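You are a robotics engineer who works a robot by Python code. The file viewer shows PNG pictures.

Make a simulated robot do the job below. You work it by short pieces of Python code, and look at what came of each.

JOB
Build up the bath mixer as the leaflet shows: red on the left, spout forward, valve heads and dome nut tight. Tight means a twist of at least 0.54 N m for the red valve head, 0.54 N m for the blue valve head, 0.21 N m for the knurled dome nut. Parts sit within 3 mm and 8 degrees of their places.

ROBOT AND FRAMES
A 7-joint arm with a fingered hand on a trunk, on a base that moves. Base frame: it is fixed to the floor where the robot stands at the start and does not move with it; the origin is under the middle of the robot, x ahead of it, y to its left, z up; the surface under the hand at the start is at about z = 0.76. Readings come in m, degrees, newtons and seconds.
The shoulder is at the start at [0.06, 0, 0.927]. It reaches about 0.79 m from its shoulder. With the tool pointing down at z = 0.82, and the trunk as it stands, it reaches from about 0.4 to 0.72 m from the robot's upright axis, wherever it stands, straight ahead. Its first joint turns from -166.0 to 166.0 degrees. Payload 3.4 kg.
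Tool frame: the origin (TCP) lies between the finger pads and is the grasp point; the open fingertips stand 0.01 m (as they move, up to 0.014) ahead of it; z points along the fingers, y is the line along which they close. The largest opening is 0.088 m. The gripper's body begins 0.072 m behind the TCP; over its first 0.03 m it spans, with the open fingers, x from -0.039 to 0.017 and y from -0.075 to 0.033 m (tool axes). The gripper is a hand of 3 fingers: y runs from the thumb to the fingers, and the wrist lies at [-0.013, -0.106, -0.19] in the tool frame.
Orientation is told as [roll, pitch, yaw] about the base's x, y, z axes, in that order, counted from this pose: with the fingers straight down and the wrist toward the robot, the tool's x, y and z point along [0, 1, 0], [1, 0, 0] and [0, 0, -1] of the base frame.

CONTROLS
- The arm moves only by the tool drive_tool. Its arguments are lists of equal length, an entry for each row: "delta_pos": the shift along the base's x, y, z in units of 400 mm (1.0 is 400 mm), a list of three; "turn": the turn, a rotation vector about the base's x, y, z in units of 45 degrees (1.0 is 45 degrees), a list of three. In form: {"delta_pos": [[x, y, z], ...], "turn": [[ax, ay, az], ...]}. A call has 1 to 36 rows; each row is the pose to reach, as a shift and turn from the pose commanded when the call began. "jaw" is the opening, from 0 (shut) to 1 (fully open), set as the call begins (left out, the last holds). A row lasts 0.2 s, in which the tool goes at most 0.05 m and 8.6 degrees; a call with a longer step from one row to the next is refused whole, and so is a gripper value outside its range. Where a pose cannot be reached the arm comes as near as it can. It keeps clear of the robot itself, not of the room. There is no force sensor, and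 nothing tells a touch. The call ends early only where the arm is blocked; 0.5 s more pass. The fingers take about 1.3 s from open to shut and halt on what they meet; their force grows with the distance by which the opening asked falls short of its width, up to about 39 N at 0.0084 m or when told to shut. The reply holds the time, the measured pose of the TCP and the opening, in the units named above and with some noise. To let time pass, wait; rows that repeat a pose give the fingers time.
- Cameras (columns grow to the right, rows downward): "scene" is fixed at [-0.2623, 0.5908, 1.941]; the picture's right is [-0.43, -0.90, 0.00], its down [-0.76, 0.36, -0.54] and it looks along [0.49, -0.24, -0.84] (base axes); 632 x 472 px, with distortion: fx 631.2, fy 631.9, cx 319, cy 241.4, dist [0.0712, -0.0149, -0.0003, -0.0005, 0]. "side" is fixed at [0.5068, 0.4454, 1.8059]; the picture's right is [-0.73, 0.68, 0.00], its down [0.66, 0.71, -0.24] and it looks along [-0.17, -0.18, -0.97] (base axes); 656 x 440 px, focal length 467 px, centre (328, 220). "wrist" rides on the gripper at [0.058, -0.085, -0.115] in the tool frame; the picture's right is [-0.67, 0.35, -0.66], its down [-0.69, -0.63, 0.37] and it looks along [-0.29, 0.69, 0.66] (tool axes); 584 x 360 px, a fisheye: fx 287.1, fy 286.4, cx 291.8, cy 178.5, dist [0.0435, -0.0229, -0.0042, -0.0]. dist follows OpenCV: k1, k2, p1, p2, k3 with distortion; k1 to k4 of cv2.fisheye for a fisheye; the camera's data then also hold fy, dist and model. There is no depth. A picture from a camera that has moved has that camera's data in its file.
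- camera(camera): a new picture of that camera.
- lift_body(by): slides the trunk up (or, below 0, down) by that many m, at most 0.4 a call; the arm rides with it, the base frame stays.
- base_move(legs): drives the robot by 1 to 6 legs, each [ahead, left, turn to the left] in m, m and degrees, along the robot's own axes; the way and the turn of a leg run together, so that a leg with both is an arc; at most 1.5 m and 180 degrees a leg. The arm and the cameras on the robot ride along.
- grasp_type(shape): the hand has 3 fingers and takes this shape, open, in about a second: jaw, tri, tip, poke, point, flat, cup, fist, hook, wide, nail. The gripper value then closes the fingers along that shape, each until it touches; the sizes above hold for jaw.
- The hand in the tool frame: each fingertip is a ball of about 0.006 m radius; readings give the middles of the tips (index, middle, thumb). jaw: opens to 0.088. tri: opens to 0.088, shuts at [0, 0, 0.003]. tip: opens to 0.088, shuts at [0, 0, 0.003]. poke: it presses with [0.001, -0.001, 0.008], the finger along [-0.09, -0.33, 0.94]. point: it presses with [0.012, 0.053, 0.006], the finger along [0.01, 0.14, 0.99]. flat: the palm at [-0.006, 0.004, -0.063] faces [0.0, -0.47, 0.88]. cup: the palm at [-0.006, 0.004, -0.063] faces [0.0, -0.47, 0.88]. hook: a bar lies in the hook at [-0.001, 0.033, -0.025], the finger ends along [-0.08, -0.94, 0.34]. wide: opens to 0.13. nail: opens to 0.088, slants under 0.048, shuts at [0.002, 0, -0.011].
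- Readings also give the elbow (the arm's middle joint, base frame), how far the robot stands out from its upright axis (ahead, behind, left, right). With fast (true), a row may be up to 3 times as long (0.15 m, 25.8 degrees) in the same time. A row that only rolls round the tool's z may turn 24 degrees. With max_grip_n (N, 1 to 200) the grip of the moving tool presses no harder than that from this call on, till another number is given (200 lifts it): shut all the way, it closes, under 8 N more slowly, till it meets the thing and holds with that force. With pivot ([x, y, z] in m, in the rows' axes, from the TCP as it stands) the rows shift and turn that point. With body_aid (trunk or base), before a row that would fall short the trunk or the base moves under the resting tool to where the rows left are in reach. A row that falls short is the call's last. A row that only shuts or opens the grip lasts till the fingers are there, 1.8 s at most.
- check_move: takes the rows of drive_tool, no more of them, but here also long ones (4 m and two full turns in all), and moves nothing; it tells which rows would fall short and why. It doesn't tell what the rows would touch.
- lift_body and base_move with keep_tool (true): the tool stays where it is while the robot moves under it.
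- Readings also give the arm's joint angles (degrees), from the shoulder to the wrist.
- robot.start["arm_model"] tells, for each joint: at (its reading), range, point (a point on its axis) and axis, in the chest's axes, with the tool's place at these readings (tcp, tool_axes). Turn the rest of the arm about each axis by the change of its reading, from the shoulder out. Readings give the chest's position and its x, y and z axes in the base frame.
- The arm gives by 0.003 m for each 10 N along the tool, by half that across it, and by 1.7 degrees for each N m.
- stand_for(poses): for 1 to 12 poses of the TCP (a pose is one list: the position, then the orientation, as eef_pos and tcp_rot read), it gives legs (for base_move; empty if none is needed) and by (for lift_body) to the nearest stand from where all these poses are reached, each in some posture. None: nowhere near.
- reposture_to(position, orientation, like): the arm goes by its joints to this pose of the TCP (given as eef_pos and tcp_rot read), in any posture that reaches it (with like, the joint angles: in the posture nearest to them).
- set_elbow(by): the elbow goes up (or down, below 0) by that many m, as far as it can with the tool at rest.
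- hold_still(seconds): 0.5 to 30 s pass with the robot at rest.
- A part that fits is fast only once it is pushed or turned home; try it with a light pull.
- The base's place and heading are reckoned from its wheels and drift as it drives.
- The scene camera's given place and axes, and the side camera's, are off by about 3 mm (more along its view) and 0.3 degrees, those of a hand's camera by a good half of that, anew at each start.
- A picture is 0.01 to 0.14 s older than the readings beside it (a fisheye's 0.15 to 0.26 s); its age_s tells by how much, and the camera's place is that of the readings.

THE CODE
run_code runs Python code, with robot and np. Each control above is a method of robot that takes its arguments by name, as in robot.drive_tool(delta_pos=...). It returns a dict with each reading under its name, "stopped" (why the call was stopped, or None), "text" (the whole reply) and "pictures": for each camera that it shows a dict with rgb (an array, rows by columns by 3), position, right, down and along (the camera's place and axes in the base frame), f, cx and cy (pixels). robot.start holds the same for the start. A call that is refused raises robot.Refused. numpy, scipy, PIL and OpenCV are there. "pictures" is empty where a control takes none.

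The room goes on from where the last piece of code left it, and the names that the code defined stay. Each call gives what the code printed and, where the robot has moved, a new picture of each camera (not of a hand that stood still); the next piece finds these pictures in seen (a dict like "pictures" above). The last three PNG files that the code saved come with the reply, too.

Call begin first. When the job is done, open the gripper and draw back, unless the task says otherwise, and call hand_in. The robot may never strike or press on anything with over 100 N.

Request:
begin()

```text
The code runs in /workdir/runs/start0.
time_s: 0.0
eef_pos: [0.4313, 0.1732, 1.0555]
tcp_rot: [0.0, 0.0, 0.1]
opening: 0.0876
shape: jaw
fingertips: [[0.0049, 0.0489, 0.0022], [-0.0091, 0.0502, 0.0022], [-0.0002, -0.0498, 0.0014]]
joint angles: [-5.9, -7.5, 22.1, 92.9, -15.9, 61.7, 32.2]
elbow: [0.0575, 0.0124, 1.1881]
trunk travel left (down, up): [-0.4, 0.19]
robot x, y, heading: [0.0048, -0.0015, 0.1]
stands out: [0.496, 0.245, 0.259, 0.237]
chest position: [-0.0001, -0.0004, 0.9269]
chest axes: [[1.0, 0.0, 0.0006], [0.0, 1.0, -0.0008], [-0.0006, 0.0008, 1.0]]
at 0 s; pictures: scene, wrist, side
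```

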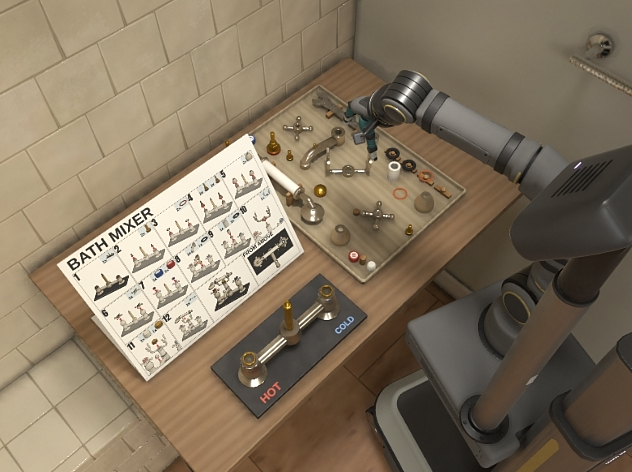

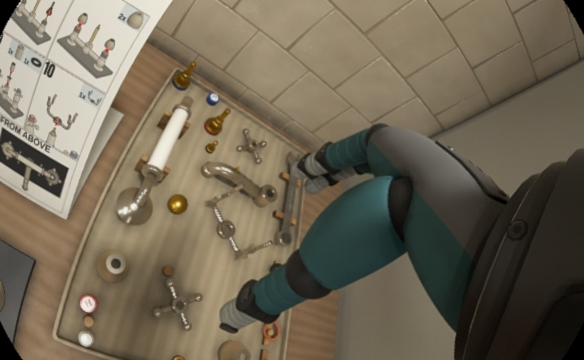

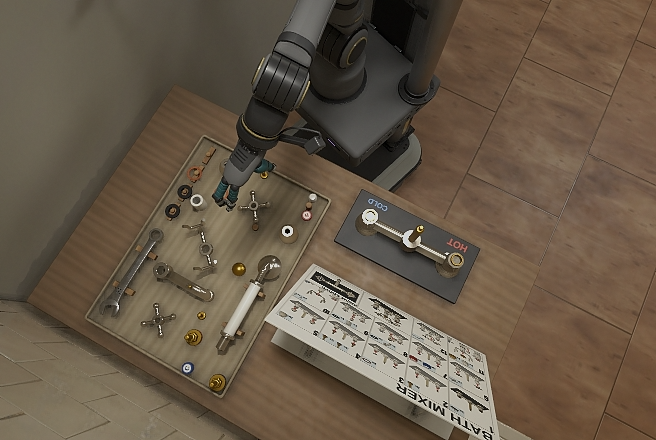

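```python
import numpy as np, cv2, os
from PIL import Image
print(os.getcwd())
for k,v in robot.start.items():
    if k!='pictures': print(k, v)
for k,p in robot.start['pictures'].items():
    print(k,{a:b for a,b in p.items() if a!='rgb'}, p['rgb'].shape)
def crop(p,box,s,name):
    im=Image.fromarray(p['rgb'] if isinstance(p,dict) else p).crop(box)
    im=im.resize((int(im.width*s),int(im.height*s)),Image.LANCZOS); im.save(name)
P=robot.start['pictures']
crop(P['scene'],(40,120,320,400),4,'a.png')
crop(P['scene'],(230,70,480,300),4,'b.png')
crop(P['side'],(70,120,350,410),4,'c.png')
```

```text
/workdir/runs/start0
stopped None
text time_s: 0.0
eef_pos: [0.4313, 0.1732, 1.0555]
tcp_rot: [0.0, 0.0, 0.1]
opening: 0.0876
shape: jaw
fingertips: [[0.0049, 0.0489, 0.0022], [-0.0091, 0.0502, 0.0022], [-0.0002, -0.0498, 0.0014]]
joint angles: [-5.9, -7.5, 22.1, 92.9, -15.9, 61.7, 32.2]
elbow: [0.0575, 0.0124, 1.1881]
trunk travel left (down, up): [-0.4, 0.19]
robot x, y, heading: [0.0048, -0.0015, 0.1]
stands out: [0.496, 0.245, 0.259, 0.237]
chest position: [-0.0001, -0.0004, 0.9269]
chest axes: [[1.0, 0.0, 0.0006], [0.0, 1.0, -0.0008], [-0.0006, 0.0008, 1.0]]
time_s 0.0
eef_pos [0.4313, 0.1732, 1.0555]
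tcp_rot [0.0, 0.0, 0.1]
opening 0.0876
shape jaw
fingertips [[0.0049, 0.0489, 0.0022], [-0.0091, 0.0502, 0.0022], [-0.0002, -0.0498, 0.0014]]
joint angles [-5.9, -7.5, 22.1, 92.9, -15.9, 61.7, 32.2]
elbow [0.0575, 0.0124, 1.1881]
trunk travel left (down, up) [-0.4, 0.19]
robot x, y, heading [0.0048, -0.0015, 0.1]
stands out [0.496, 0.245, 0.259, 0.237]
chest position [-0.0001, -0.0004, 0.9269]
chest axes [[1.0, 0.0, 0.0006], [0.0, 1.0, -0.0008], [-0.0006, 0.0008, 1.0]]
arm_model {'at': [-5.94, -7.48, 22.11, 92.92, -15.91, 61.72, 32.18], 'range': [[-164.0, 164.0], [-84.0, 118.0], [-147.0, 147.0], [2.0, 147.0], [-164.0, 164.0], [-115.0, 115.0], [-172.0, 172.0]], 'point': [[0.0604, -0.0006, -0.1532], [0.0605, -0.0007, 0.0003], [0.0504, -0.0018, 0.0778], [0.0569, 0.0117, 0.2626], [0.1415, 0.0586, 0.3037], [0.3274, 0.1578, 0.3185], [0.3695, 0.1579, 0.2625]], 'axis': [[-0.0006, 0.0008, -1.0], [-0.1035, 0.9946, 0.0008], [-0.1289, -0.0142, 0.9916], [-0.467, 0.8829, -0.0481], [0.8802, 0.4694, 0.0699], [-0.4261, 0.8465, -0.3194], [0.6011, 0.001, -0.7992]], 'slides': [False, False, False, False, False, False, False], 'tcp': [0.4332, 0.1707, 0.1286], 'tool_axes': [[-0.0005, 1.0, 0.001], [1.0, 0.0005, -0.0009], [-0.0009, 0.001, -1.0]]}
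scene {'position': array([-0.2623,  0.5908,  1.941 ]), 'right': array([-0.4318, -0.902 ,  0.    ]), 'down': array([-0.7566,  0.3622, -0.5445]), 'along': array([ 0.4911, -0.2351, -0.8388]), 'f': 631.2, 'cx': 319.0, 'cy': 241.4, 'fy': 631.9, 'dist': array([ 0.0712, -0.0149, -0.0003, -0.0005,  0.    ]), 'model': 'radial', 'age_s': 0.076} (472, 632, 3)
wrist {'position': array([0.3477, 0.2311, 1.1694]), 'right': array([ 0.3465, -0.6708,  0.6557]), 'down': array([-0.629 , -0.6847, -0.3681]), 'along': array([ 0.6959, -0.2848, -0.6592]), 'f': 287.1, 'cx': 291.8, 'cy': 178.5, 'fy': 286.4, 'dist': array([ 0.0435, -0.0229, -0.0042, -0.    ]), 'model': 'fisheye', 'age_s': 0.217} (360, 584, 3)
side {'position': array([0.5068, 0.4454, 1.8059]), 'right': array([-0.7288,  0.6848,  0.    ]), 'down': array([ 0.6644,  0.7071, -0.2419]), 'along': array([-0.1656, -0.1763, -0.9703]), 'f': 467.4, 'cx': 328.0, 'cy': 220.0, 'age_s': 0.092} (440, 656, 3)
at 0 s; pictures: a.png, b.png, c.png
```

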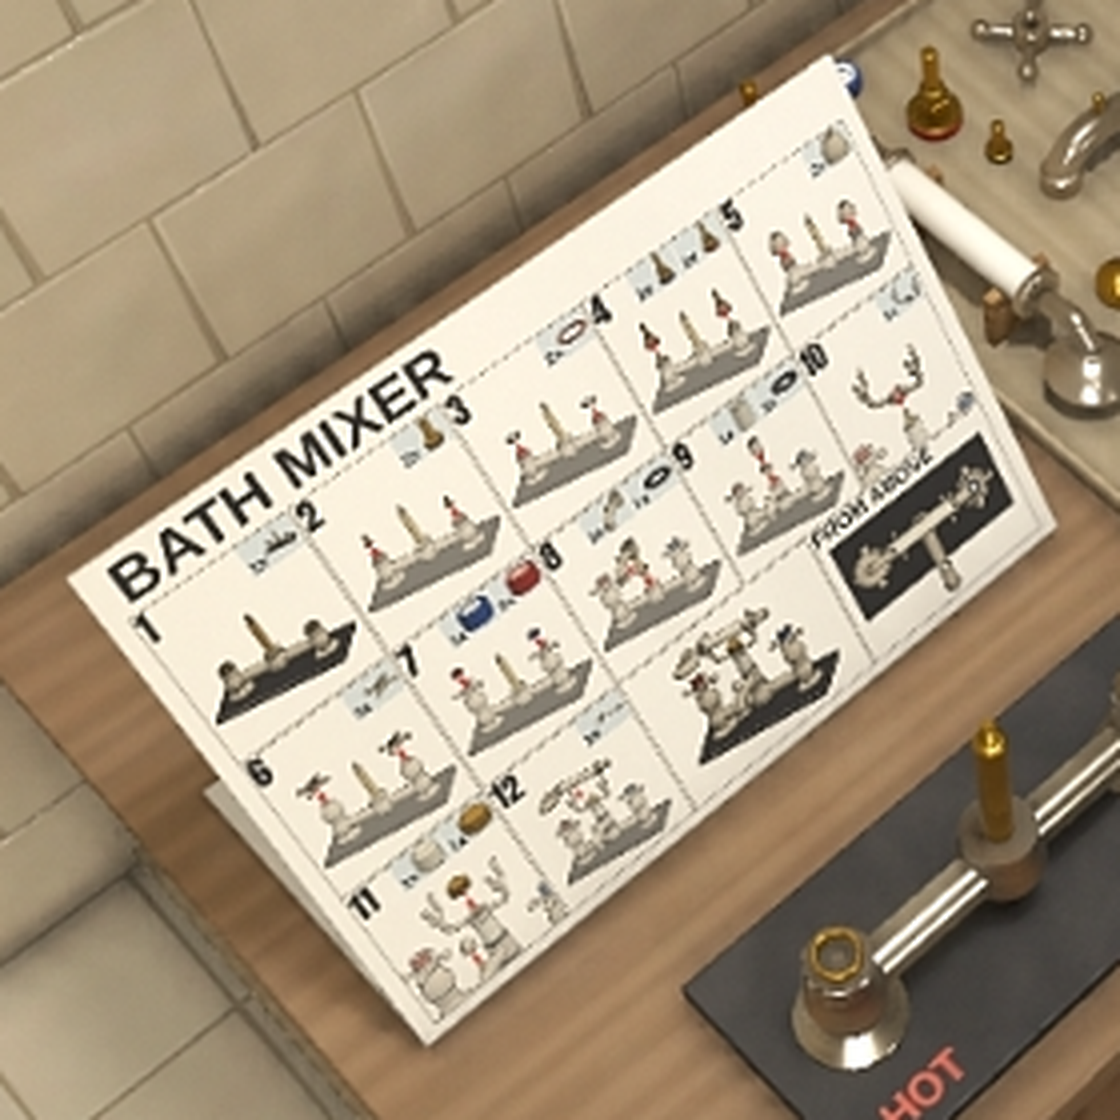

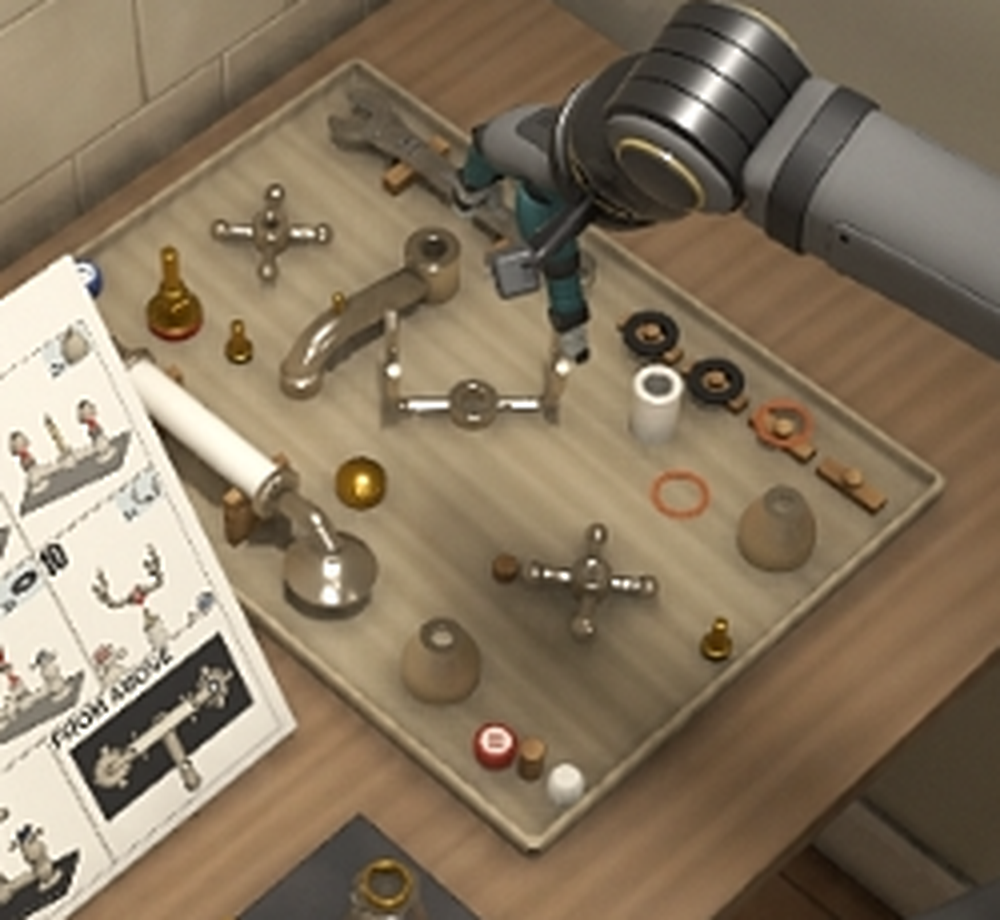

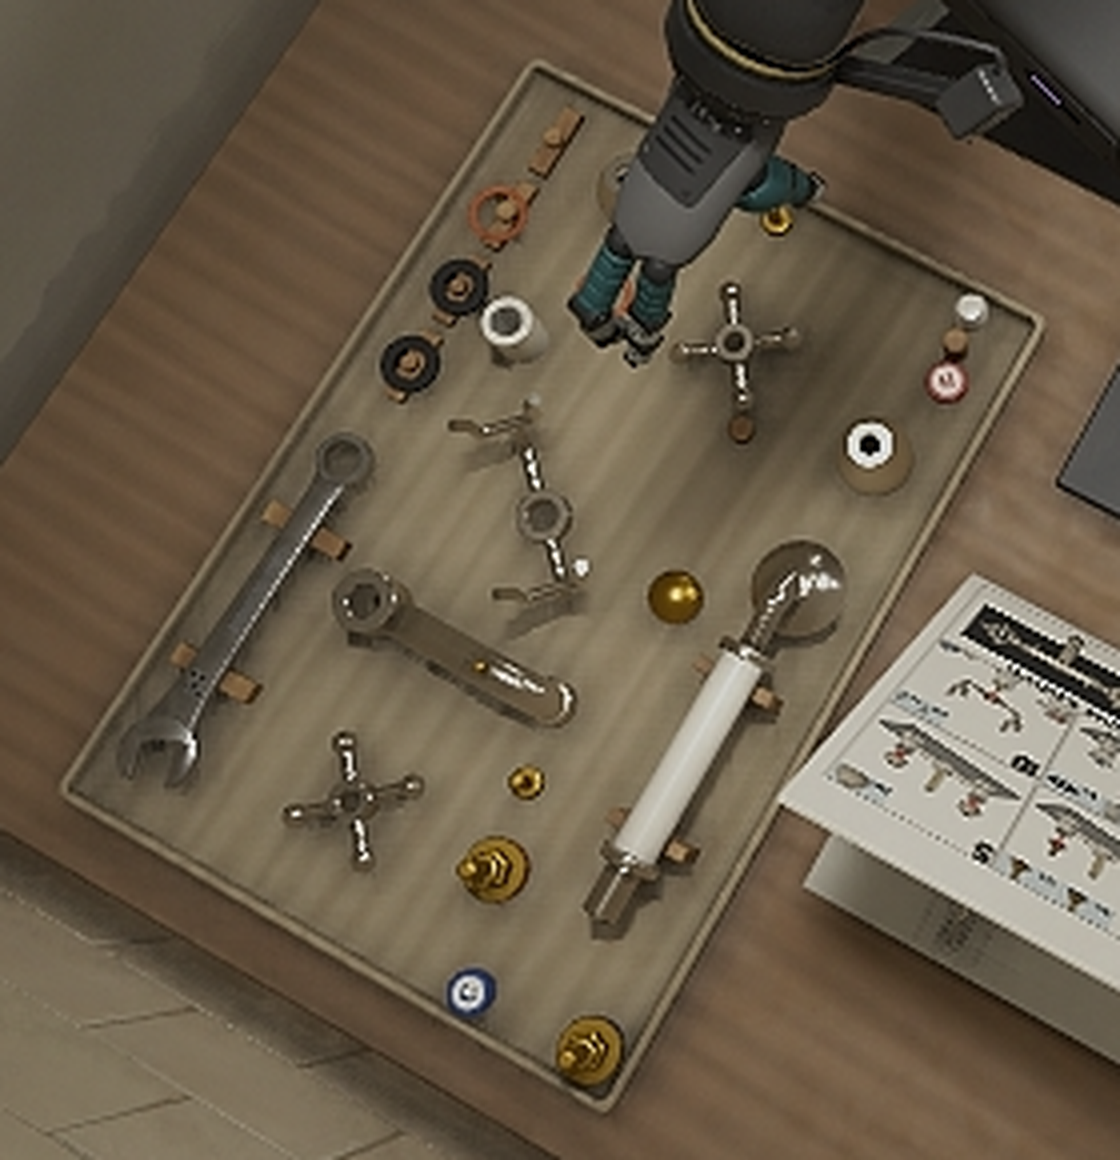

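```python
import time
from scipy.spatial.transform import Rotation as Rot
def ray(p,u,v):
    f=p['f']; fy=p.get('fy',f)
    K=np.array([[f,0,p['cx']],[0,fy,p['cy']],[0,0,1.]])
    pt=np.array([[[u,v]]],float)
    m=p.get('model')
    if m=='fisheye':
        x,y=cv2.fisheye.undistortPoints(pt,K,np.array(p['dist'],float))[0,0]
    elif m=='radial':
        x,y=cv2.undistortPoints(pt,K,np.array(p['dist'],float))[0,0]
    else:
        x,y=(u-p['cx'])/f,(v-p['cy'])/fy
    d=x*np.array(p['right'])+y*np.array(p['down'])+np.array(p['along'])
    return np.array(p['position'],float), d/np.linalg.norm(d)
def onz(p,u,v,z):
    o,d=ray(p,u,v); return o+d*(z-o[2])/d[2]
def proj(p,X):
    X=np.atleast_2d(np.array(X,float))-np.array(p['position'])
    c=np.stack([X@np.array(p['right']),X@np.array(p['down']),X@np.array(p['along'])],1)
    f=p['f']; fy=p.get('fy',f); m=p.get('model')
    if m=='fisheye':
        r=np.hypot(c[:,0],c[:,1]); th=np.arctan2(r,c[:,2]); k=p['dist']
        td=th*(1+k[0]*th**2+k[1]*th**4+k[2]*th**6+k[3]*th**8)
        s=td/np.maximum(r,1e-12); x=c[:,0]*s; y=c[:,1]*s
    else:
        x=c[:,0]/c[:,2]; y=c[:,1]/c[:,2]
        if m=='radial':
            k1,k2,p1,p2,k3=p['dist']; r2=x*x+y*y; g=1+k1*r2+k2*r2**2+k3*r2**3
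            x,y=x*g+2*p1*x*y+p2*(r2+2*x*x), y*g+p1*(r2+2*y*y)+2*p2*x*y
    return np.stack([f*x+p['cx'],fy*y+p['cy']],1)
def tri(obs):
    A=np.zeros((3,3)); b=np.zeros(3); R=[]
    for p,u,v in obs:
        o,d=ray(p,u,v); M=np.eye(3)-np.outer(d,d); A+=M; b+=M@o; R.append((o,M))
    X=np.linalg.solve(A,b)
    return X,[round(float(np.linalg.norm(M@(X-o)))*1000,2) for o,M in R]
np.set_printoptions(precision=4,suppress=True,linewidth=160)
sc,sd=P['scene'],P['side']
def b(u,v): return (230+u/4-.375,70+v/4-.375)
def c(u,v): return (70+u/4-.375,120+v/4-.375)
for n,a1,a2 in [('tray c1',(355,62),(62,795)),('tray c2',(941,482),(535,62)),('tray c3',(533,850),(1043,320)),('dome',(360,483),(676,597)),('red',(495,740),(946,382)),('white',(657,383),(506,320)),('spouthub',(433,245),(364,600)),('cradle',(473,402),(544,515)),('h1',(592,575),(735,342)),('h2',(271,232),(351,797))]:
    print(n,*tri([(sc,*b(*a1)),(sd,*c(*a2))]))
print('post',tri([(sc,287,304),(sd,421,228)]))
print('hot',tri([(sc,249,358),(sd,457,260)]))
print('cold',tri([(sc,327,291),(sd,370,215)]))
print('leaf tr',tri([(sc,247.5,134),(sd,265,320)]))
print('leaf br',tri([(sc,303.5,252),(sd,313,264)]))
print('leaf bl',tri([(sc,147,381),(sd,485,354)]))
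```

```text
tray c1 [0.8654 0.0542 0.7682] [1.54, 1.54]
tray c2 [ 0.4038 -0.1014  0.7711] [2.21, 2.21]
tray c3 [0.2919 0.2235 0.7667] [1.41, 1.41]
dome [0.5517 0.2009 0.7683] [1.34, 1.34]
red [0.3586 0.2129 0.7725] [2.17, 2.17]
white [0.5182 0.0256 0.8034] [1.5, 1.5]
spouthub [0.6744 0.0933 0.799 ] [1.74, 1.74]
cradle [0.5755 0.1151 0.7706] [1.61, 1.61]
h1 [0.4311 0.1135 0.775 ] [1.85, 1.85]
h2 [0.751  0.1653 0.7709] [0.23, 0.23]
post (array([0.2361, 0.4182, 0.9259]), [2.02, 2.02])
hot (array([0.2053, 0.5134, 0.8438]), [3.09, 3.09])
cold (array([0.2692, 0.3213, 0.8423]), [2.31, 2.31])
leaf tr (array([0.5641, 0.3525, 1.0177]), [2.42, 2.42])
leaf br (array([0.4221, 0.3037, 0.7547]), [2.3, 2.3])
leaf bl (array([0.2845, 0.7017, 0.7572]), [2.35, 2.35])
at 0 s; pictures: none, as the robot has not moved
```

```python
def ortho(p,c,half,z,res=0.001,ang=0,grid=None):
    # top view; image up = direction ang (deg from +x); 
    hx,hy=(half,half) if np.isscalar(half) else half
    a=np.radians(ang); e1=np.array([np.cos(a),np.sin(a),0]); e2=np.array([-np.sin(a),np.cos(a),0])
    H=int(2*hx/res); W=int(2*hy/res)
    I,J=np.meshgrid(np.arange(H),np.arange(W),indexing='ij')
    X=np.array([c[0],c[1],z])+(hx-I*res)[...,None]*e1+(hy-J*res)[...,None]*e2
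    uv=proj(p,X.reshape(-1,3)).reshape(H,W,2).astype(np.float32)
    im=cv2.remap(np.ascontiguousarray(p['rgb']),uv[...,0],uv[...,1],cv2.INTER_CUBIC)
    if grid:
        def px(x,y):
            d=np.array([x-c[0],y-c[1],0]); return (int(round((hy-d@e2)/res)),int(round((hx-d@e1)/res)))
        r=max(hx,hy)*1.5
        ov=im.copy()
        for x in np.arange(np.ceil((c[0]-r)/grid)*grid,c[0]+r,grid):
            cv2.line(ov,px(x,c[1]-r),px(x,c[1]+r),(0,255,255),1); q=px(x,c[1]+hy); cv2.putText(im,'%.3g'%x,(2,q[1]-2),0,0.45,(255,255,0),1);cv2.putText(ov,'%.3g'%x,(2,q[1]-2),0,0.45,(255,255,0),1)
        for y in np.arange(np.ceil((c[1]-r)/grid)*grid,c[1]+r,grid):
            cv2.line(ov,px(c[0]-r,y),px(c[0]+r,y),(0,255,255),1); q=px(c[0]+hx,y); cv2.putText(im,'%.3g'%y,(q[0]+2,14),0,0.45,(255,255,0),1);cv2.putText(ov,'%.3g'%y,(q[0]+2,14),0,0.45,(255,255,0),1)
        im=cv2.addWeighted(im,0.7,ov,0.3,0)
    return im
def save(im,n): Image.fromarray(im).save(n)
save(ortho(sd,(0.35,0.25),(0.65,0.6),0.755,0.0012,0,0.1),'a.png')
```

```text
at 0 s; pictures: a.png
```

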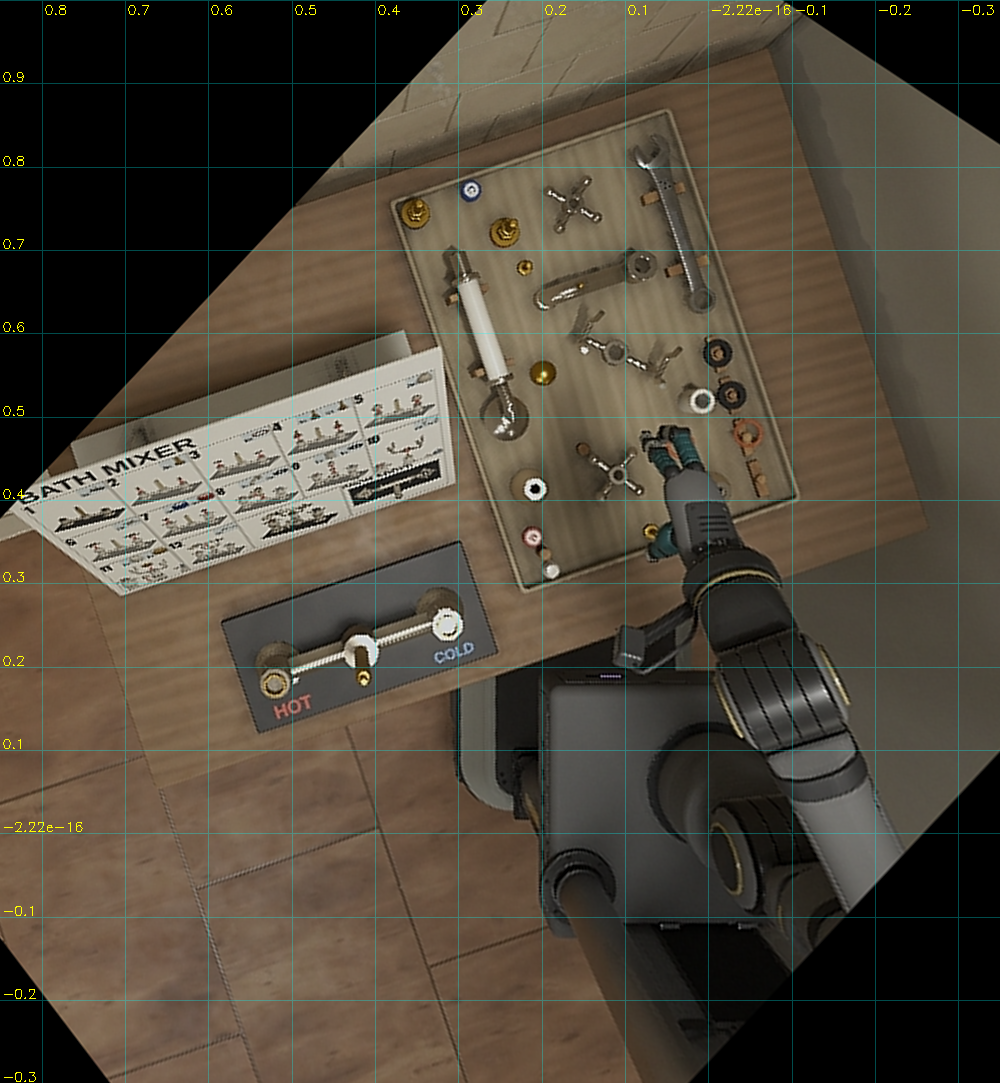

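```python
R0=np.array([[0,1,0],[1,0,0],[0,0,-1.]])
def RPY(r,p,y): return Rot.from_euler('xyz',[r,p,y],degrees=True).as_matrix()@R0
def toRPY(R): return Rot.from_matrix(R@R0.T).as_euler('xyz',degrees=True)
def Rz(a): return Rot.from_euler('z',a,degrees=True).as_matrix()
def Rax(ax,a): ax=np.array(ax,float); return Rot.from_rotvec(ax/np.linalg.norm(ax)*np.radians(a)).as_matrix()
class S: pass
S.p=np.array(robot.start['eef_pos']); S.R=RPY(*robot.start['tcp_rot']); S.last=robot.start
def rows_to(wps,step=0.04,astep=7.5,p0=None,R0_=None):
    p0=S.p if p0 is None else p0; Ra=S.R if R0_ is None else R0_
    out=[]
    for p,R in wps:
        p=np.array(p,float); rv=Rot.from_matrix(R@Ra.T).as_rotvec()
        n=max(1,int(np.ceil(max(np.linalg.norm(p-p0)/step,np.degrees(np.linalg.norm(rv))/astep)-1e-9)))
        for i in range(1,n+1):
            out.append((p0+(p-p0)*i/n,Rot.from_rotvec(rv*i/n).as_matrix()@Ra))
        p0,Ra=p,R
    return out
def enc(rows):
    return dict(delta_pos=[((p-S.p)/0.4).tolist() for p,R in rows],turn=[(np.degrees(Rot.from_matrix(R@S.R.T).as_rotvec())/45).tolist() for p,R in rows])
def meas(r=None):
    r=r or S.last; return np.array(r['eef_pos']),RPY(*r['tcp_rot'])
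def err(r=None):
    p,R=meas(r); return (p-S.p)*1000, np.degrees(Rot.from_matrix(R@S.R.T).as_rotvec())
def rep(r=None,tag=''):
    r=r or S.last; e,a=err(r)
    print(tag,'t',r['time_s'],'pos',r['eef_pos'],'rot',r['tcp_rot'],'open',r['opening'],'err mm',np.round(e,1),'deg',np.round(a,1),'q',r['joint angles'],'STOP '+str(r['stopped']) if r['stopped'] else '')
class Stop(Exception): pass
def run_rows(rows,quiet=False,**kw):
    for i in range(0,len(rows),36):
        ch=rows[i:i+36]
        r=robot.drive_tool(**enc(ch),**kw); S.last=r
        S.p,S.R=ch[-1][0].copy(),ch[-1][1].copy()
        if r['stopped']:
            rep(r); print(r['text']); S.p,S.R=meas(r); raise Stop(r['stopped'])
    if not quiet: rep(r)
    return r
def go(p=None,R=None,step=0.04,astep=7.5,hold=0,quiet=False,**kw):
    p=S.p if p is None else np.array(p,float); R=S.R if R is None else R
    rows=rows_to([(p,R)],step,astep); rows+= [rows[-1]]*hold
    return run_rows(rows,quiet,**kw)
def chk(wps):
    rows=[(np.array(p,float),R) for p,R in wps]
    r=robot.check_move(**enc(rows)); print(r['text']); return r
TA=18.7
ea=np.array([np.cos(np.radians(TA)),np.sin(np.radians(TA)),0]); el=np.array([-ea[1],ea[0],0]); ez=np.array([0,0,1.])
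def T(a,l,z): return a*ea+l*el+z*ez
def toT(p): p=np.array(p); return np.array([p@ea,p@el,p[2]])
print(toT(S.p))
r=chk([(T(0.50,0.22,1.03),RPY(0,0,45))])
r=go(T(0.50,0.22,1.03),RPY(0,0,45),jaw=0.0)
print(r['text']); print(r['pictures'].keys())
```

```text
[0.4641 0.0258 1.0555]
every row is in reach
fingertips at the last pose, as now bent (base frame): [[0.436, 0.405, 1.028], [0.446, 0.396, 1.027], [0.369, 0.332, 1.029]]
 t 1.8 pos [0.4035, 0.3691, 1.0287] rot [0.1, 0.1, 44.7] open 0.0445 err mm [ 0.4  0.4 -1.3] deg [ 0.   0.1 -0.3] q [-19.0, 13.9, 32.8, 75.9, -11.8, 55.6, 7.3] 
time_s: 1.8
eef_pos: [0.4035, 0.3691, 1.0287]
tcp_rot: [0.1, 0.1, 44.7]
opening: 0.0445
shape: jaw
fingertips: [[0.0049, 0.0277, 0.0036], [-0.0089, 0.0258, 0.0023], [-0.0001, -0.0291, 0.0021]]
joint angles: [-19.0, 13.9, 32.8, 75.9, -11.8, 55.6, 7.3]
elbow: [0.1385, 0.0478, 1.1725]
joints allow a turn about the tool's z of: [80.0, -70.0]
trunk travel left (down, up): [-0.4, 0.19]
robot x, y, heading: [0.0048, -0.0015, 0.1]
stands out: [0.455, 0.245, 0.41, 0.236]
chest position: [0.0, -0.0002, 0.9269]
chest axes: [[1.0, 0.0, 0.0005], [0.0, 1.0, -0.001], [-0.0005, 0.001, 1.0]]
dict_keys([])
at 2 s; pictures: scene, wrist, side
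```

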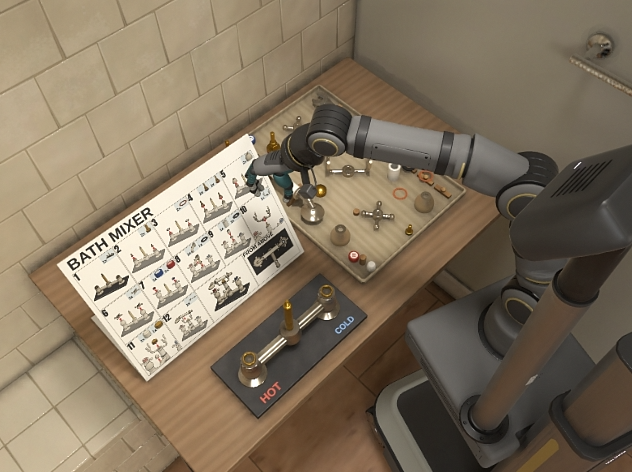

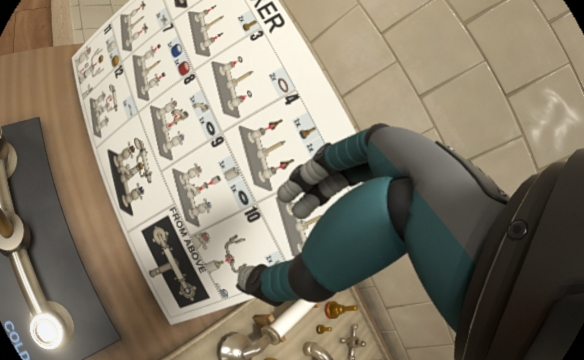

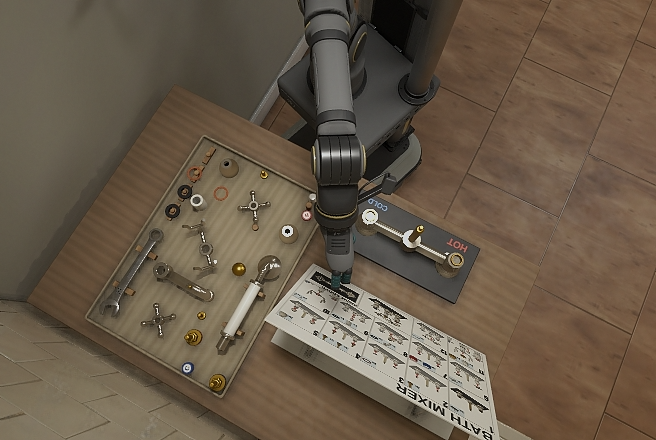

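```python
def cam(n='wrist'):
    r=robot.camera(camera=n); 
    if 'eef_pos' in r: S.last=r
    p=r['pictures'][n]; p['tcp']=meas(); return p
def planeview(p,O,e1,e2,w,h,res):
    I,J=np.meshgrid(np.arange(int(h/res)),np.arange(int(w/res)),indexing='ij')
    X=O+(J*res)[...,None]*e1+(I*res)[...,None]*e2
    uv=proj(p,X.reshape(-1,3)).reshape(*I.shape,2).astype(np.float32)
    return cv2.remap(np.ascontiguousarray(p['rgb']),uv[...,0],uv[...,1],cv2.INTER_CUBIC)
Lbr=np.array([0.4221,0.3037,0.7547]); Lbl=np.array([0.2845,0.7017,0.7572]); Ltr=np.array([0.5641,0.3525,1.0177])
Le1=(Lbr-Lbl)/np.linalg.norm(Lbr-Lbl); Le2=(Lbr-Ltr)/np.linalg.norm(Lbr-Ltr); LO=Lbl+(Ltr-Lbr)
Ln=np.cross(Le2,Le1); print(Ln, toT(Lbr),toT(Lbl),toT(Ltr))
r=robot.camera(camera='wrist'); print(r['text'], r.keys())
LP=[]
for l in [0.19,0.28,0.37,0.45]:
    go(T(0.55,l,0.96),RPY(0,0,45),hold=2)
    robot.hold_still(seconds=0.5)
    LP.append(cam())
save(planeview(LP[0],LO+Le1*0.21,Le1,Le2,0.22,0.31,0.0003),'a.png')
save(planeview(LP[1],LO+Le1*0.10,Le1,Le2,0.26,0.31,0.0003),'b.png')
save(planeview(LP[3],LO,Le1,Le2,0.22,0.31,0.0003),'c.png')
```

```text
[-0.8198 -0.2865  0.4958] [0.4972 0.1523 0.7547] [0.4945 0.5734 0.7572] [0.6473 0.153  1.0177]
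taken dict_keys(['stopped', 'text', 'taken', 'pictures'])
 t 4.8 pos [0.4608, 0.3552, 0.9601] rot [0.0, 0.4, 44.8] open 0.0 err mm [ 0.8 -1.1  0.1] deg [-0.3  0.3 -0.2] q [-15.9, 21.6, 30.7, 79.0, -12.1, 45.6, 1.9] 
 t 7.4 pos [0.4327, 0.4402, 0.9619] rot [-0.1, 0.0, 44.8] open 0.0 err mm [ 1.5 -1.4  1.9] deg [-0.1 -0.1 -0.2] q [-32.1, 31.1, 27.1, 64.8, -22.6, 50.9, 15.1] 
 t 9.2 pos [0.4037, 0.5239, 0.961] rot [-0.1, 0.1, 44.8] open 0.0 err mm [ 1.4 -2.9  1. ] deg [-0.1  0.  -0.2] q [-49.8, 49.7, 23.5, 33.3, -29.7, 63.9, 19.6] 
 t 10.4 pos [0.4013, 0.5383, 0.9621] rot [-0.1, 0.0, 44.8] open 0.0 err mm [ 24.6 -64.3   2.1] deg [-0.1 -0.1 -0.2] q [-55.9, 61.3, 24.6, 11.6, -32.6, 72.4, 16.1]
at 11 s; pictures: scene, wrist, side, a.png, b.png, c.png
```

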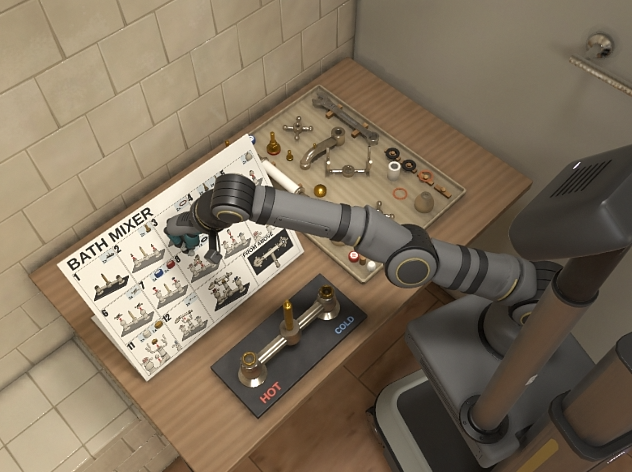

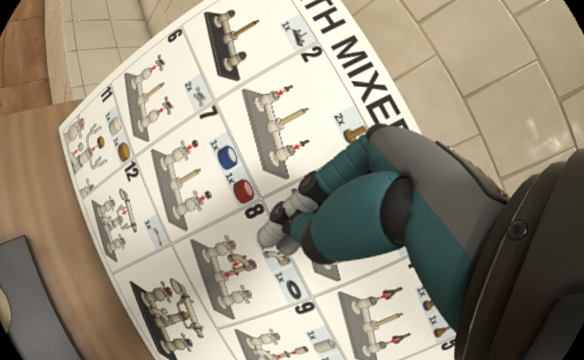

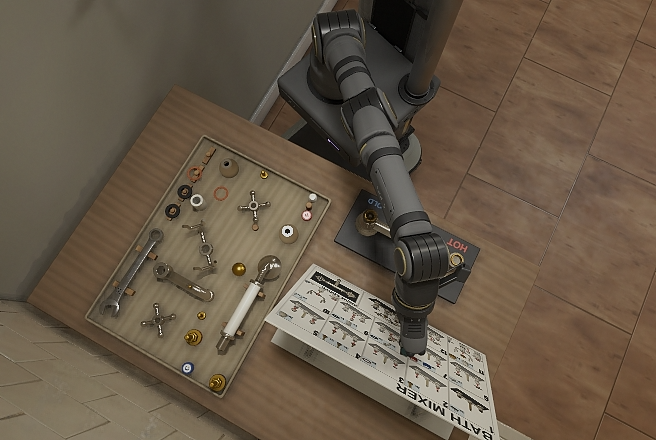

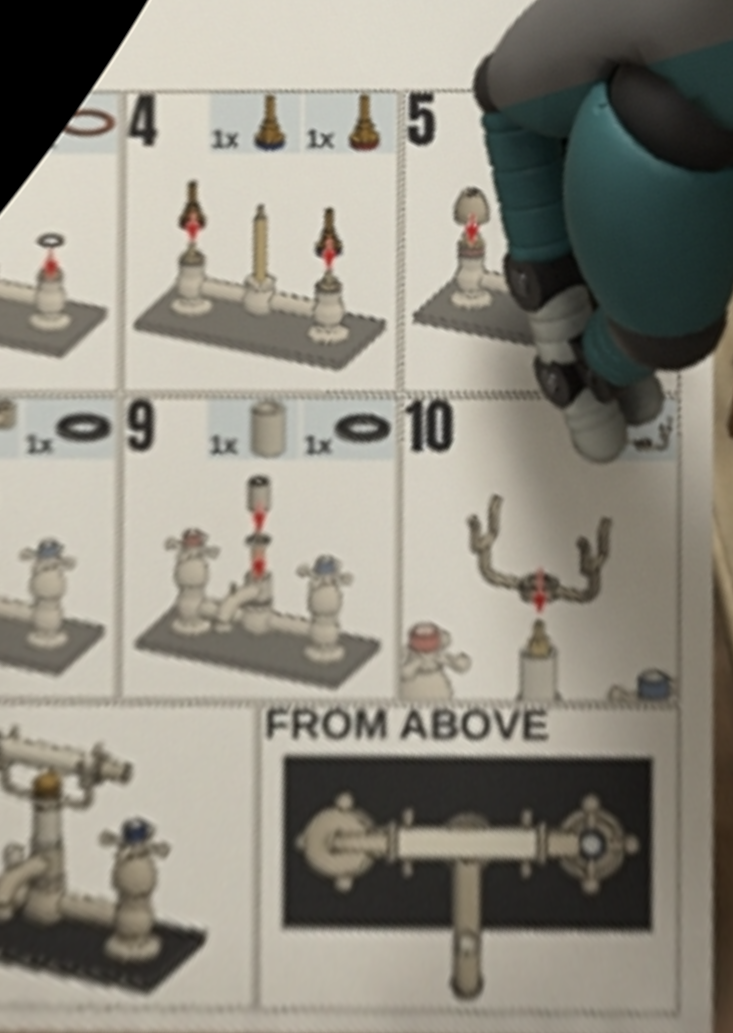

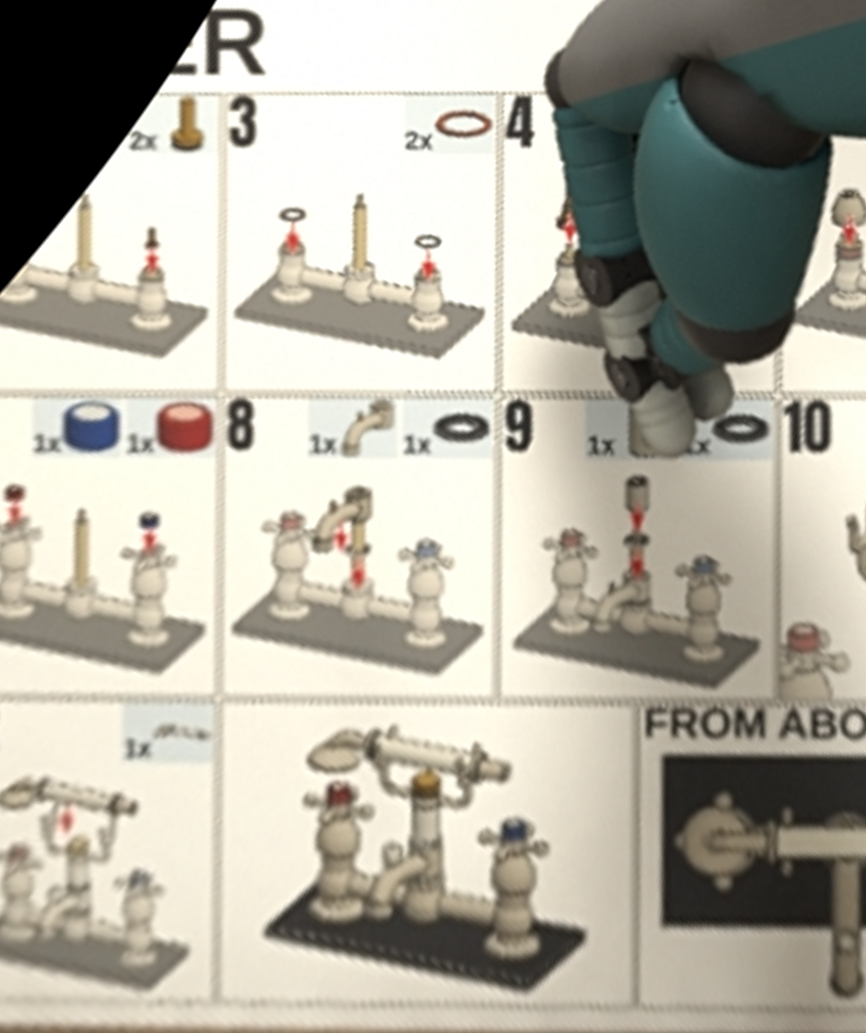

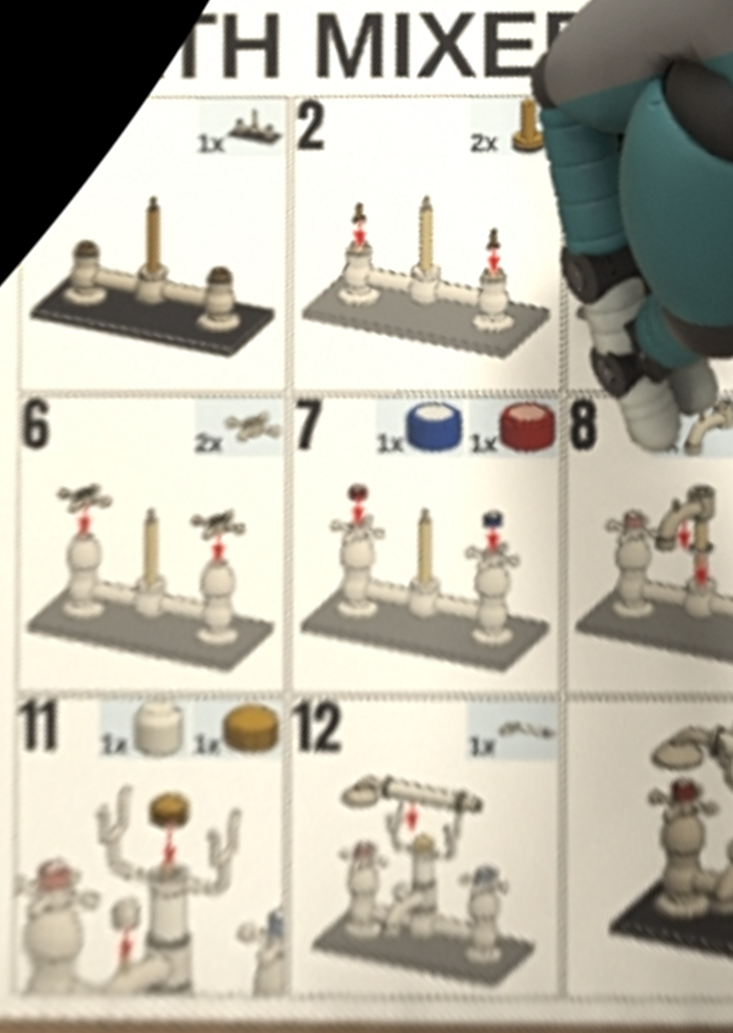

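```python
print(S.last['text'])
r=robot.hold_still(seconds=0.5); print(r['text'])
S.last=r
r=robot.check_move(delta_pos=[[0,0,0]],turn=[[0,0,0]]); print(r['text'], r.keys())
S.p,S.R=meas()
r=go(S.p+np.array([-0.03,-0.05,0.03]),hold=2); print(r['text'])
```

```text
time_s: 10.4
eef_pos: [0.4013, 0.5383, 0.9621]
tcp_rot: [-0.1, 0.0, 44.8]
opening: 0.0
shape: jaw
fingertips: [[0.0037, -0.0069, -0.0006], [-0.0093, -0.0015, 0.0006], [-0.0006, 0.0103, -0.0041]]
joint angles: [-55.9, 61.3, 24.6, 11.6, -32.6, 72.4, 16.1]
elbow: [0.1842, 0.2092, 1.0254]
out of reach, approached as far as the arm can: row 1 (row 1: the arm is stretched; short by 0.027 m and 0.0 degrees)
joints allow a turn about the tool's z of: [0.0, -10.0]
trunk travel left (down, up): [-0.4, 0.19]
robot x, y, heading: [0.0048, -0.0015, 0.1]
stands out: [0.438, 0.245, 0.573, 0.237]
chest position: [-0.0011, 0.0003, 0.9277]
chest axes: [[1.0, -0.0001, 0.0003], [0.0001, 1.0, -0.0014], [-0.0003, 0.0014, 1.0]]
time_s: 11.5
eef_pos: [0.4011, 0.5385, 0.962]
tcp_rot: [-0.1, 0.0, 44.8]
opening: 0.0
shape: jaw
fingertips: [[0.0037, -0.0069, -0.0006], [-0.0093, -0.0015, 0.0006], [-0.0006, 0.0103, -0.0041]]
joint angles: [-55.9, 61.2, 24.6, 11.7, -32.6, 72.4, 16.1]
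elbow: [0.1822, 0.2082, 1.0274]
trunk travel left (down, up): [-0.4, 0.19]
robot x, y, heading: [0.0048, -0.0015, 0.1]
stands out: [0.438, 0.245, 0.574, 0.236]
chest position: [-0.0011, 0.0004, 0.9277]
chest axes: [[1.0, 0.0, 0.0003], [0.0, 1.0, -0.0015], [-0.0003, 0.0015, 1.0]]
every row is in reach
fingertips at the last pose, as now bent (base frame): [[0.391, 0.536, 0.96], [0.404, 0.531, 0.958], [0.407, 0.544, 0.963]] dict_keys(['stopped', 'text', 'every row is in reach', 'fingertips at the last pose, as now bent (base frame)', 'pictures'])
 t 12.6 pos [0.3692, 0.4885, 0.9888] rot [-0.1, -0.1, 44.8] open 0.0 err mm [-1.9  0.  -3.2] deg [ 0.1 -0.1  0. ] q [-43.6, 32.3, 26.6, 57.7, -28.5, 58.4, 24.9] 
time_s: 12.6
eef_pos: [0.3692, 0.4885, 0.9888]
tcp_rot: [-0.1, -0.1, 44.8]
opening: 0.0
shape: jaw
fingertips: [[0.0037, -0.0069, -0.0006], [-0.0093, -0.0015, 0.0006], [-0.0006, 0.0103, -0.0041]]
joint angles: [-43.6, 32.3, 26.6, 57.7, -28.5, 58.4, 24.9]
elbow: [0.1699, 0.1251, 1.1327]
joints allow a turn about the tool's z of: [40.0, -50.0]
trunk travel left (down, up): [-0.4, 0.19]
robot x, y, heading: [0.0048, -0.0015, 0.1]
stands out: [0.406, 0.245, 0.524, 0.237]
chest position: [0.0002, 0.0017, 0.9282]
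chest axes: [[1.0, 0.0, 0.0003], [0.0, 1.0, -0.0014], [-0.0003, 0.0014, 1.0]]
at 13 s; pictures: scene, wrist, side
```

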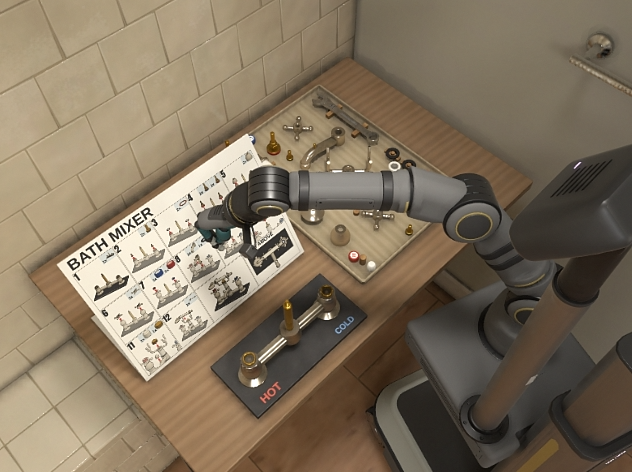

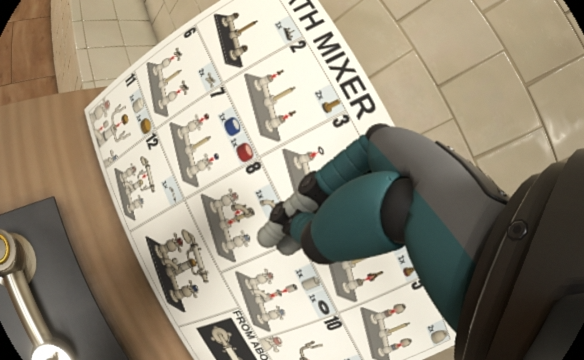

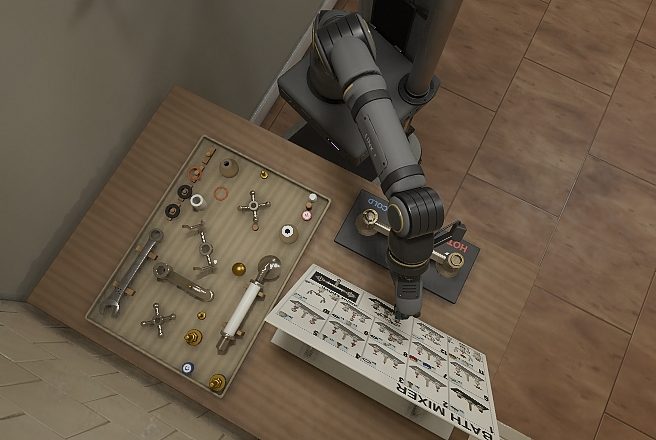

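```python
AM=robot.start['arm_model']
q0=np.radians(AM['at']); JP=np.array(AM['point']); JA=np.array(AM['axis']); JA/=np.linalg.norm(JA,axis=1)[:,None]
QR=np.radians(AM['range']); TCP0=np.array(AM['tcp']); TA0=np.array(AM['tool_axes']).T
def fk(q,chest=np.array([0,0,0.9269]),CR=np.eye(3),full=False):
    R=np.eye(3); t=np.zeros(3); pts=[]; axs=[]
    for i in range(7):
        pi=R@JP[i]+t; ai=R@JA[i]; pts.append(pi); axs.append(ai)
        Ri=Rot.from_rotvec(ai*(q[i]-q0[i])).as_matrix()
        R=Ri@R; t=Ri@(t-pi)+pi
    p=CR@(R@TCP0+t)+chest; Rt=CR@R@TA0
    if full: return p,Rt,np.array(pts)@CR.T+chest,np.array(axs)@CR.T
    return p,Rt
def ik(p,R,q,chest=np.array([0,0,0.9269]),CR=np.eye(3),it=60):
    q=np.array(q,float)
    for k in range(it):
        pp,RR,pts,axs=fk(q,chest,CR,True)
        e=np.r_[p-pp,0.3*Rot.from_matrix(R@RR.T).as_rotvec()]
        if np.linalg.norm(e)<1e-4: break
        J=np.vstack([np.cross(axs,pp-pts).T,0.3*axs.T])
        dq=J.T@np.linalg.solve(J@J.T+1e-4*np.eye(6),e)
        lim=((q<=QR[:,0]+1e-6)&(dq<0))|((q>=QR[:,1]-1e-6)&(dq>0))
        if lim.any():
            J[:,lim]=0; dq=J.T@np.linalg.solve(J@J.T+1e-4*np.eye(6),e)
        dq*=min(1,0.3/np.abs(dq).max())
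        q=np.clip(q+dq,QR[:,0],QR[:,1])
    return q,np.linalg.norm(e)
qq=np.radians(S.last['joint angles']); print(fk(qq,np.array(S.last['chest position']))[0],S.last['eef_pos'])
def yawrange(p,chest=np.array([0,0,0.9269]),CR=np.eye(3),tilt=0):
    y0=np.degrees(np.arctan2(p[1]-chest[1],p[0]-chest[0]-0.06))
    qi=np.radians([-y0,20,0,80,0,45,0]); 
    q,e=ik(p,RPY(0,-tilt,y0),qi,chest,CR)
    if e>1e-3: return None
    res=[]
    for s in (-1,1):
        qq=q.copy(); y=y0
        while abs(y-y0)<200:
            q2,e=ik(p,RPY(0,-tilt,y+s*10),qq,chest,CR)
            if e>1e-3: break
            qq=q2; y+=s*10
        res.append(round(y))
    return round(y0),res
for n,p in dict(hot=(0.205,0.513,0.87),post=(0.236,0.418,0.93),cold=(0.269,0.321,0.87),j1=(0.36,0.07,0.77),j2=(0.68,0.22,0.77),vh1=(0.72,0.245,0.8),vh2=(0.745,0.35,0.8),blue=(0.77,0.285,0.77),h2=(0.75,0.165,0.77),spout=(0.67,0.1,0.8),red=(0.358,0.213,0.77),wash=(0.48,-0.04,0.77)).items():
    print(n,np.round(toT(p),3),[yawrange(np.array(p),tilt=t) for t in (0,20)])
```

```text
[0.3695 0.4882 0.9909] [0.3692, 0.4885, 0.9888]
hot [0.359 0.42  0.87 ] [(74, [-26, 164]), (74, [-16, 154])]
post [0.358 0.32  0.93 ] [(67, [-63, 187]), (67, [-43, 117])]
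cold [0.358 0.218 0.87 ] [(57, [-133, 247]), (57, [-73, 147])]
j1 [ 0.363 -0.049  0.77 ] [None, None]
j2 [ 0.715 -0.01   0.77 ] [(20, [-20, 40]), (20, [-30, 60])]
vh1 [0.761 0.001 0.8  ] [None, (20, [-10, 50])]
vh2 [0.818 0.093 0.8  ] [None, None]
blue [0.821 0.023 0.77 ] [None, None]
h2 [ 0.763 -0.084  0.77 ] [None, (13, [-17, 33])]
spout [ 0.667 -0.12   0.8  ] [(9, [-51, 59]), (9, [-61, 69])]
red [0.407 0.087 0.77 ] [(36, [-164, 236]), None]
wash [ 0.442 -0.192  0.77 ] [(-5, [-195, 195]), (-5, [-135, 125])]
at 13 s; pictures: none, as the robot has not moved
```

```python
def run_rows(rows,quiet=False,**kw):
    for i in range(0,len(rows),36):
        ch=rows[i:i+36]
        r=robot.drive_tool(**enc(ch),**kw); S.last=r
        S.p,S.R=ch[-1][0].copy(),ch[-1][1].copy()
        if r['stopped'] or 'out of reach' in r['text'] or 'short' in r['text']:
            rep(r); print(r['text']); S.p,S.R=meas(r); raise Stop(str(r['stopped']))
    if not quiet: rep(r)
    return r
def wait(s=0.5):
    S.last=robot.hold_still(seconds=s); return S.last
def sync(): S.p,S.R=meas()
def cam(n='wrist',k=1):
    ps=[robot.camera(camera=n)['pictures'][n] for i in range(k)]
    p=dict(ps[-1])
    if k>1:
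        p['rgb']=np.mean([q['rgb'] for q in ps],0).round().astype(np.uint8)
        if n=='wrist':
            for a in ('position','right','down','along'): p[a]=np.mean([q[a] for q in ps],0)
    p['tcp']=meas(); p['tips']=S.last.get('fingertips'); p['q']=S.last.get('joint angles'); return p
HOT=np.array([0.205,0.513,0.844]); COLD=np.array([0.269,0.321,0.843]); POST=np.array([0.236,0.418,0.926])
wait(); sync()
MV=[]
go(HOT+[0,0,0.14],RPY(0,0,45),jaw=1.0)
for base,h,yaws in [(HOT,0.06,[20,70,120]),(POST,0.04,[120,70,20]),(COLD,0.06,[-10,40,90])]:
    go([S.p[0],S.p[1],0.98],quiet=True)
    go([base[0],base[1],0.98],RPY(0,0,yaws[0]),quiet=True)
    for y in yaws:
        go(base+[0,0,h],RPY(0,0,y),quiet=True); wait(0.7); rep()
        MV.append(cam(k=3))
def sheet(ims,cols,name,s=1):
    ims=[i['rgb'] if isinstance(i,dict) else i for i in ims]
    h=max(i.shape[0] for i in ims); w=max(i.shape[1] for i in ims)
    rows=(len(ims)+cols-1)//cols
    out=np.zeros((rows*h,cols*w,3),np.uint8)
    for k,i in enumerate(ims): out[k//cols*h:k//cols*h+i.shape[0],k%cols*w:k%cols*w+i.shape[1]]=i
    if s!=1: out=cv2.resize(out,None,fx=s,fy=s,interpolation=cv2.INTER_CUBIC)
    save(out,name)
sheet(MV,3,'a.png')
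```

```text
t 14.6 pos [0.2043, 0.5129, 0.9842] rot [-0.1, -0.1, 44.8] open 0.0832 err mm [-0.7 -0.1  0.2] deg [-0.  -0.1 -0.2] q [-60.4, 21.8, 26.4, 73.4, -36.6, 60.1, 48.9] 
 t 18.1 pos [0.2035, 0.5115, 0.9045] rot [-0.1, 0.1, 20.3] open 0.0832 err mm [-1.5 -1.5  0.5] deg [-0.1  0.1  0.3] q [-71.0, 29.9, 18.5, 75.5, -47.1, 66.5, 81.7] 
 t 20.9 pos [0.2047, 0.5124, 0.9046] rot [0.1, 0.2, 70.1] open 0.0832 err mm [-0.3 -0.6  0.6] deg [-0.2  0.2  0.1] q [-45.1, 23.1, 35.9, 88.6, -26.6, 37.1, 20.5] 
 t 23.4 pos [0.2052, 0.5109, 0.9044] rot [0.1, 0.2, 120.3] open 0.0832 err mm [ 0.2 -2.1  0.4] deg [-0.2 -0.   0.3] q [-27.2, 45.7, 62.8, 71.6, -15.0, 55.9, -43.8] 
 t 26.9 pos [0.235, 0.4167, 0.9658] rot [0.1, 0.2, 120.2] open 0.0832 err mm [-1.  -1.3 -0.2] deg [-0.2 -0.   0.2] q [0.3, 33.0, 77.3, 85.0, -4.0, 62.1, -51.6] 
 t 29.5 pos [0.2358, 0.4171, 0.9665] rot [0.1, -0.2, 70.3] open 0.0832 err mm [-0.2 -0.9  0.5] deg [0.2 0.  0.3] q [9.2, 0.9, 73.7, 101.7, 4.4, 41.0, -8.4] 
 t 32.0 pos [0.2351, 0.4164, 0.9661] rot [0.1, -0.1, 20.2] open 0.0832 err mm [-0.9 -1.6  0.1] deg [ 0.1 -0.1  0.2] q [-20.8, 13.8, 65.2, 94.2, -49.3, 68.5, 77.6] 
 t 35.6 pos [0.2698, 0.3211, 0.9033] rot [0.0, 0.1, -9.8] open 0.0832 err mm [0.8 0.1 0.3] deg [0.  0.1 0.2] q [-14.1, 4.1, 60.2, 111.3, -43.8, 68.9, 101.1] 
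 t 38.3 pos [0.2697, 0.3198, 0.904] rot [0.1, 0.0, 40.0] open 0.0832 err mm [ 0.7 -1.2  1. ] deg [ 0.1  0.1 -0. ] q [-26.9, -14.0, 29.9, 125.9, -7.6, 31.1, 23.6] 
 t 40.8 pos [0.2697, 0.3191, 0.9047] rot [0.0, 0.1, 90.2] open 0.0832 err mm [ 0.7 -1.9  1.7] deg [-0.1 -0.   0.2] q [-47.1, -5.1, -3.2, 119.2, 37.5, 45.1, -68.6]
at 41 s; pictures: scene, wrist, side, a.png
```

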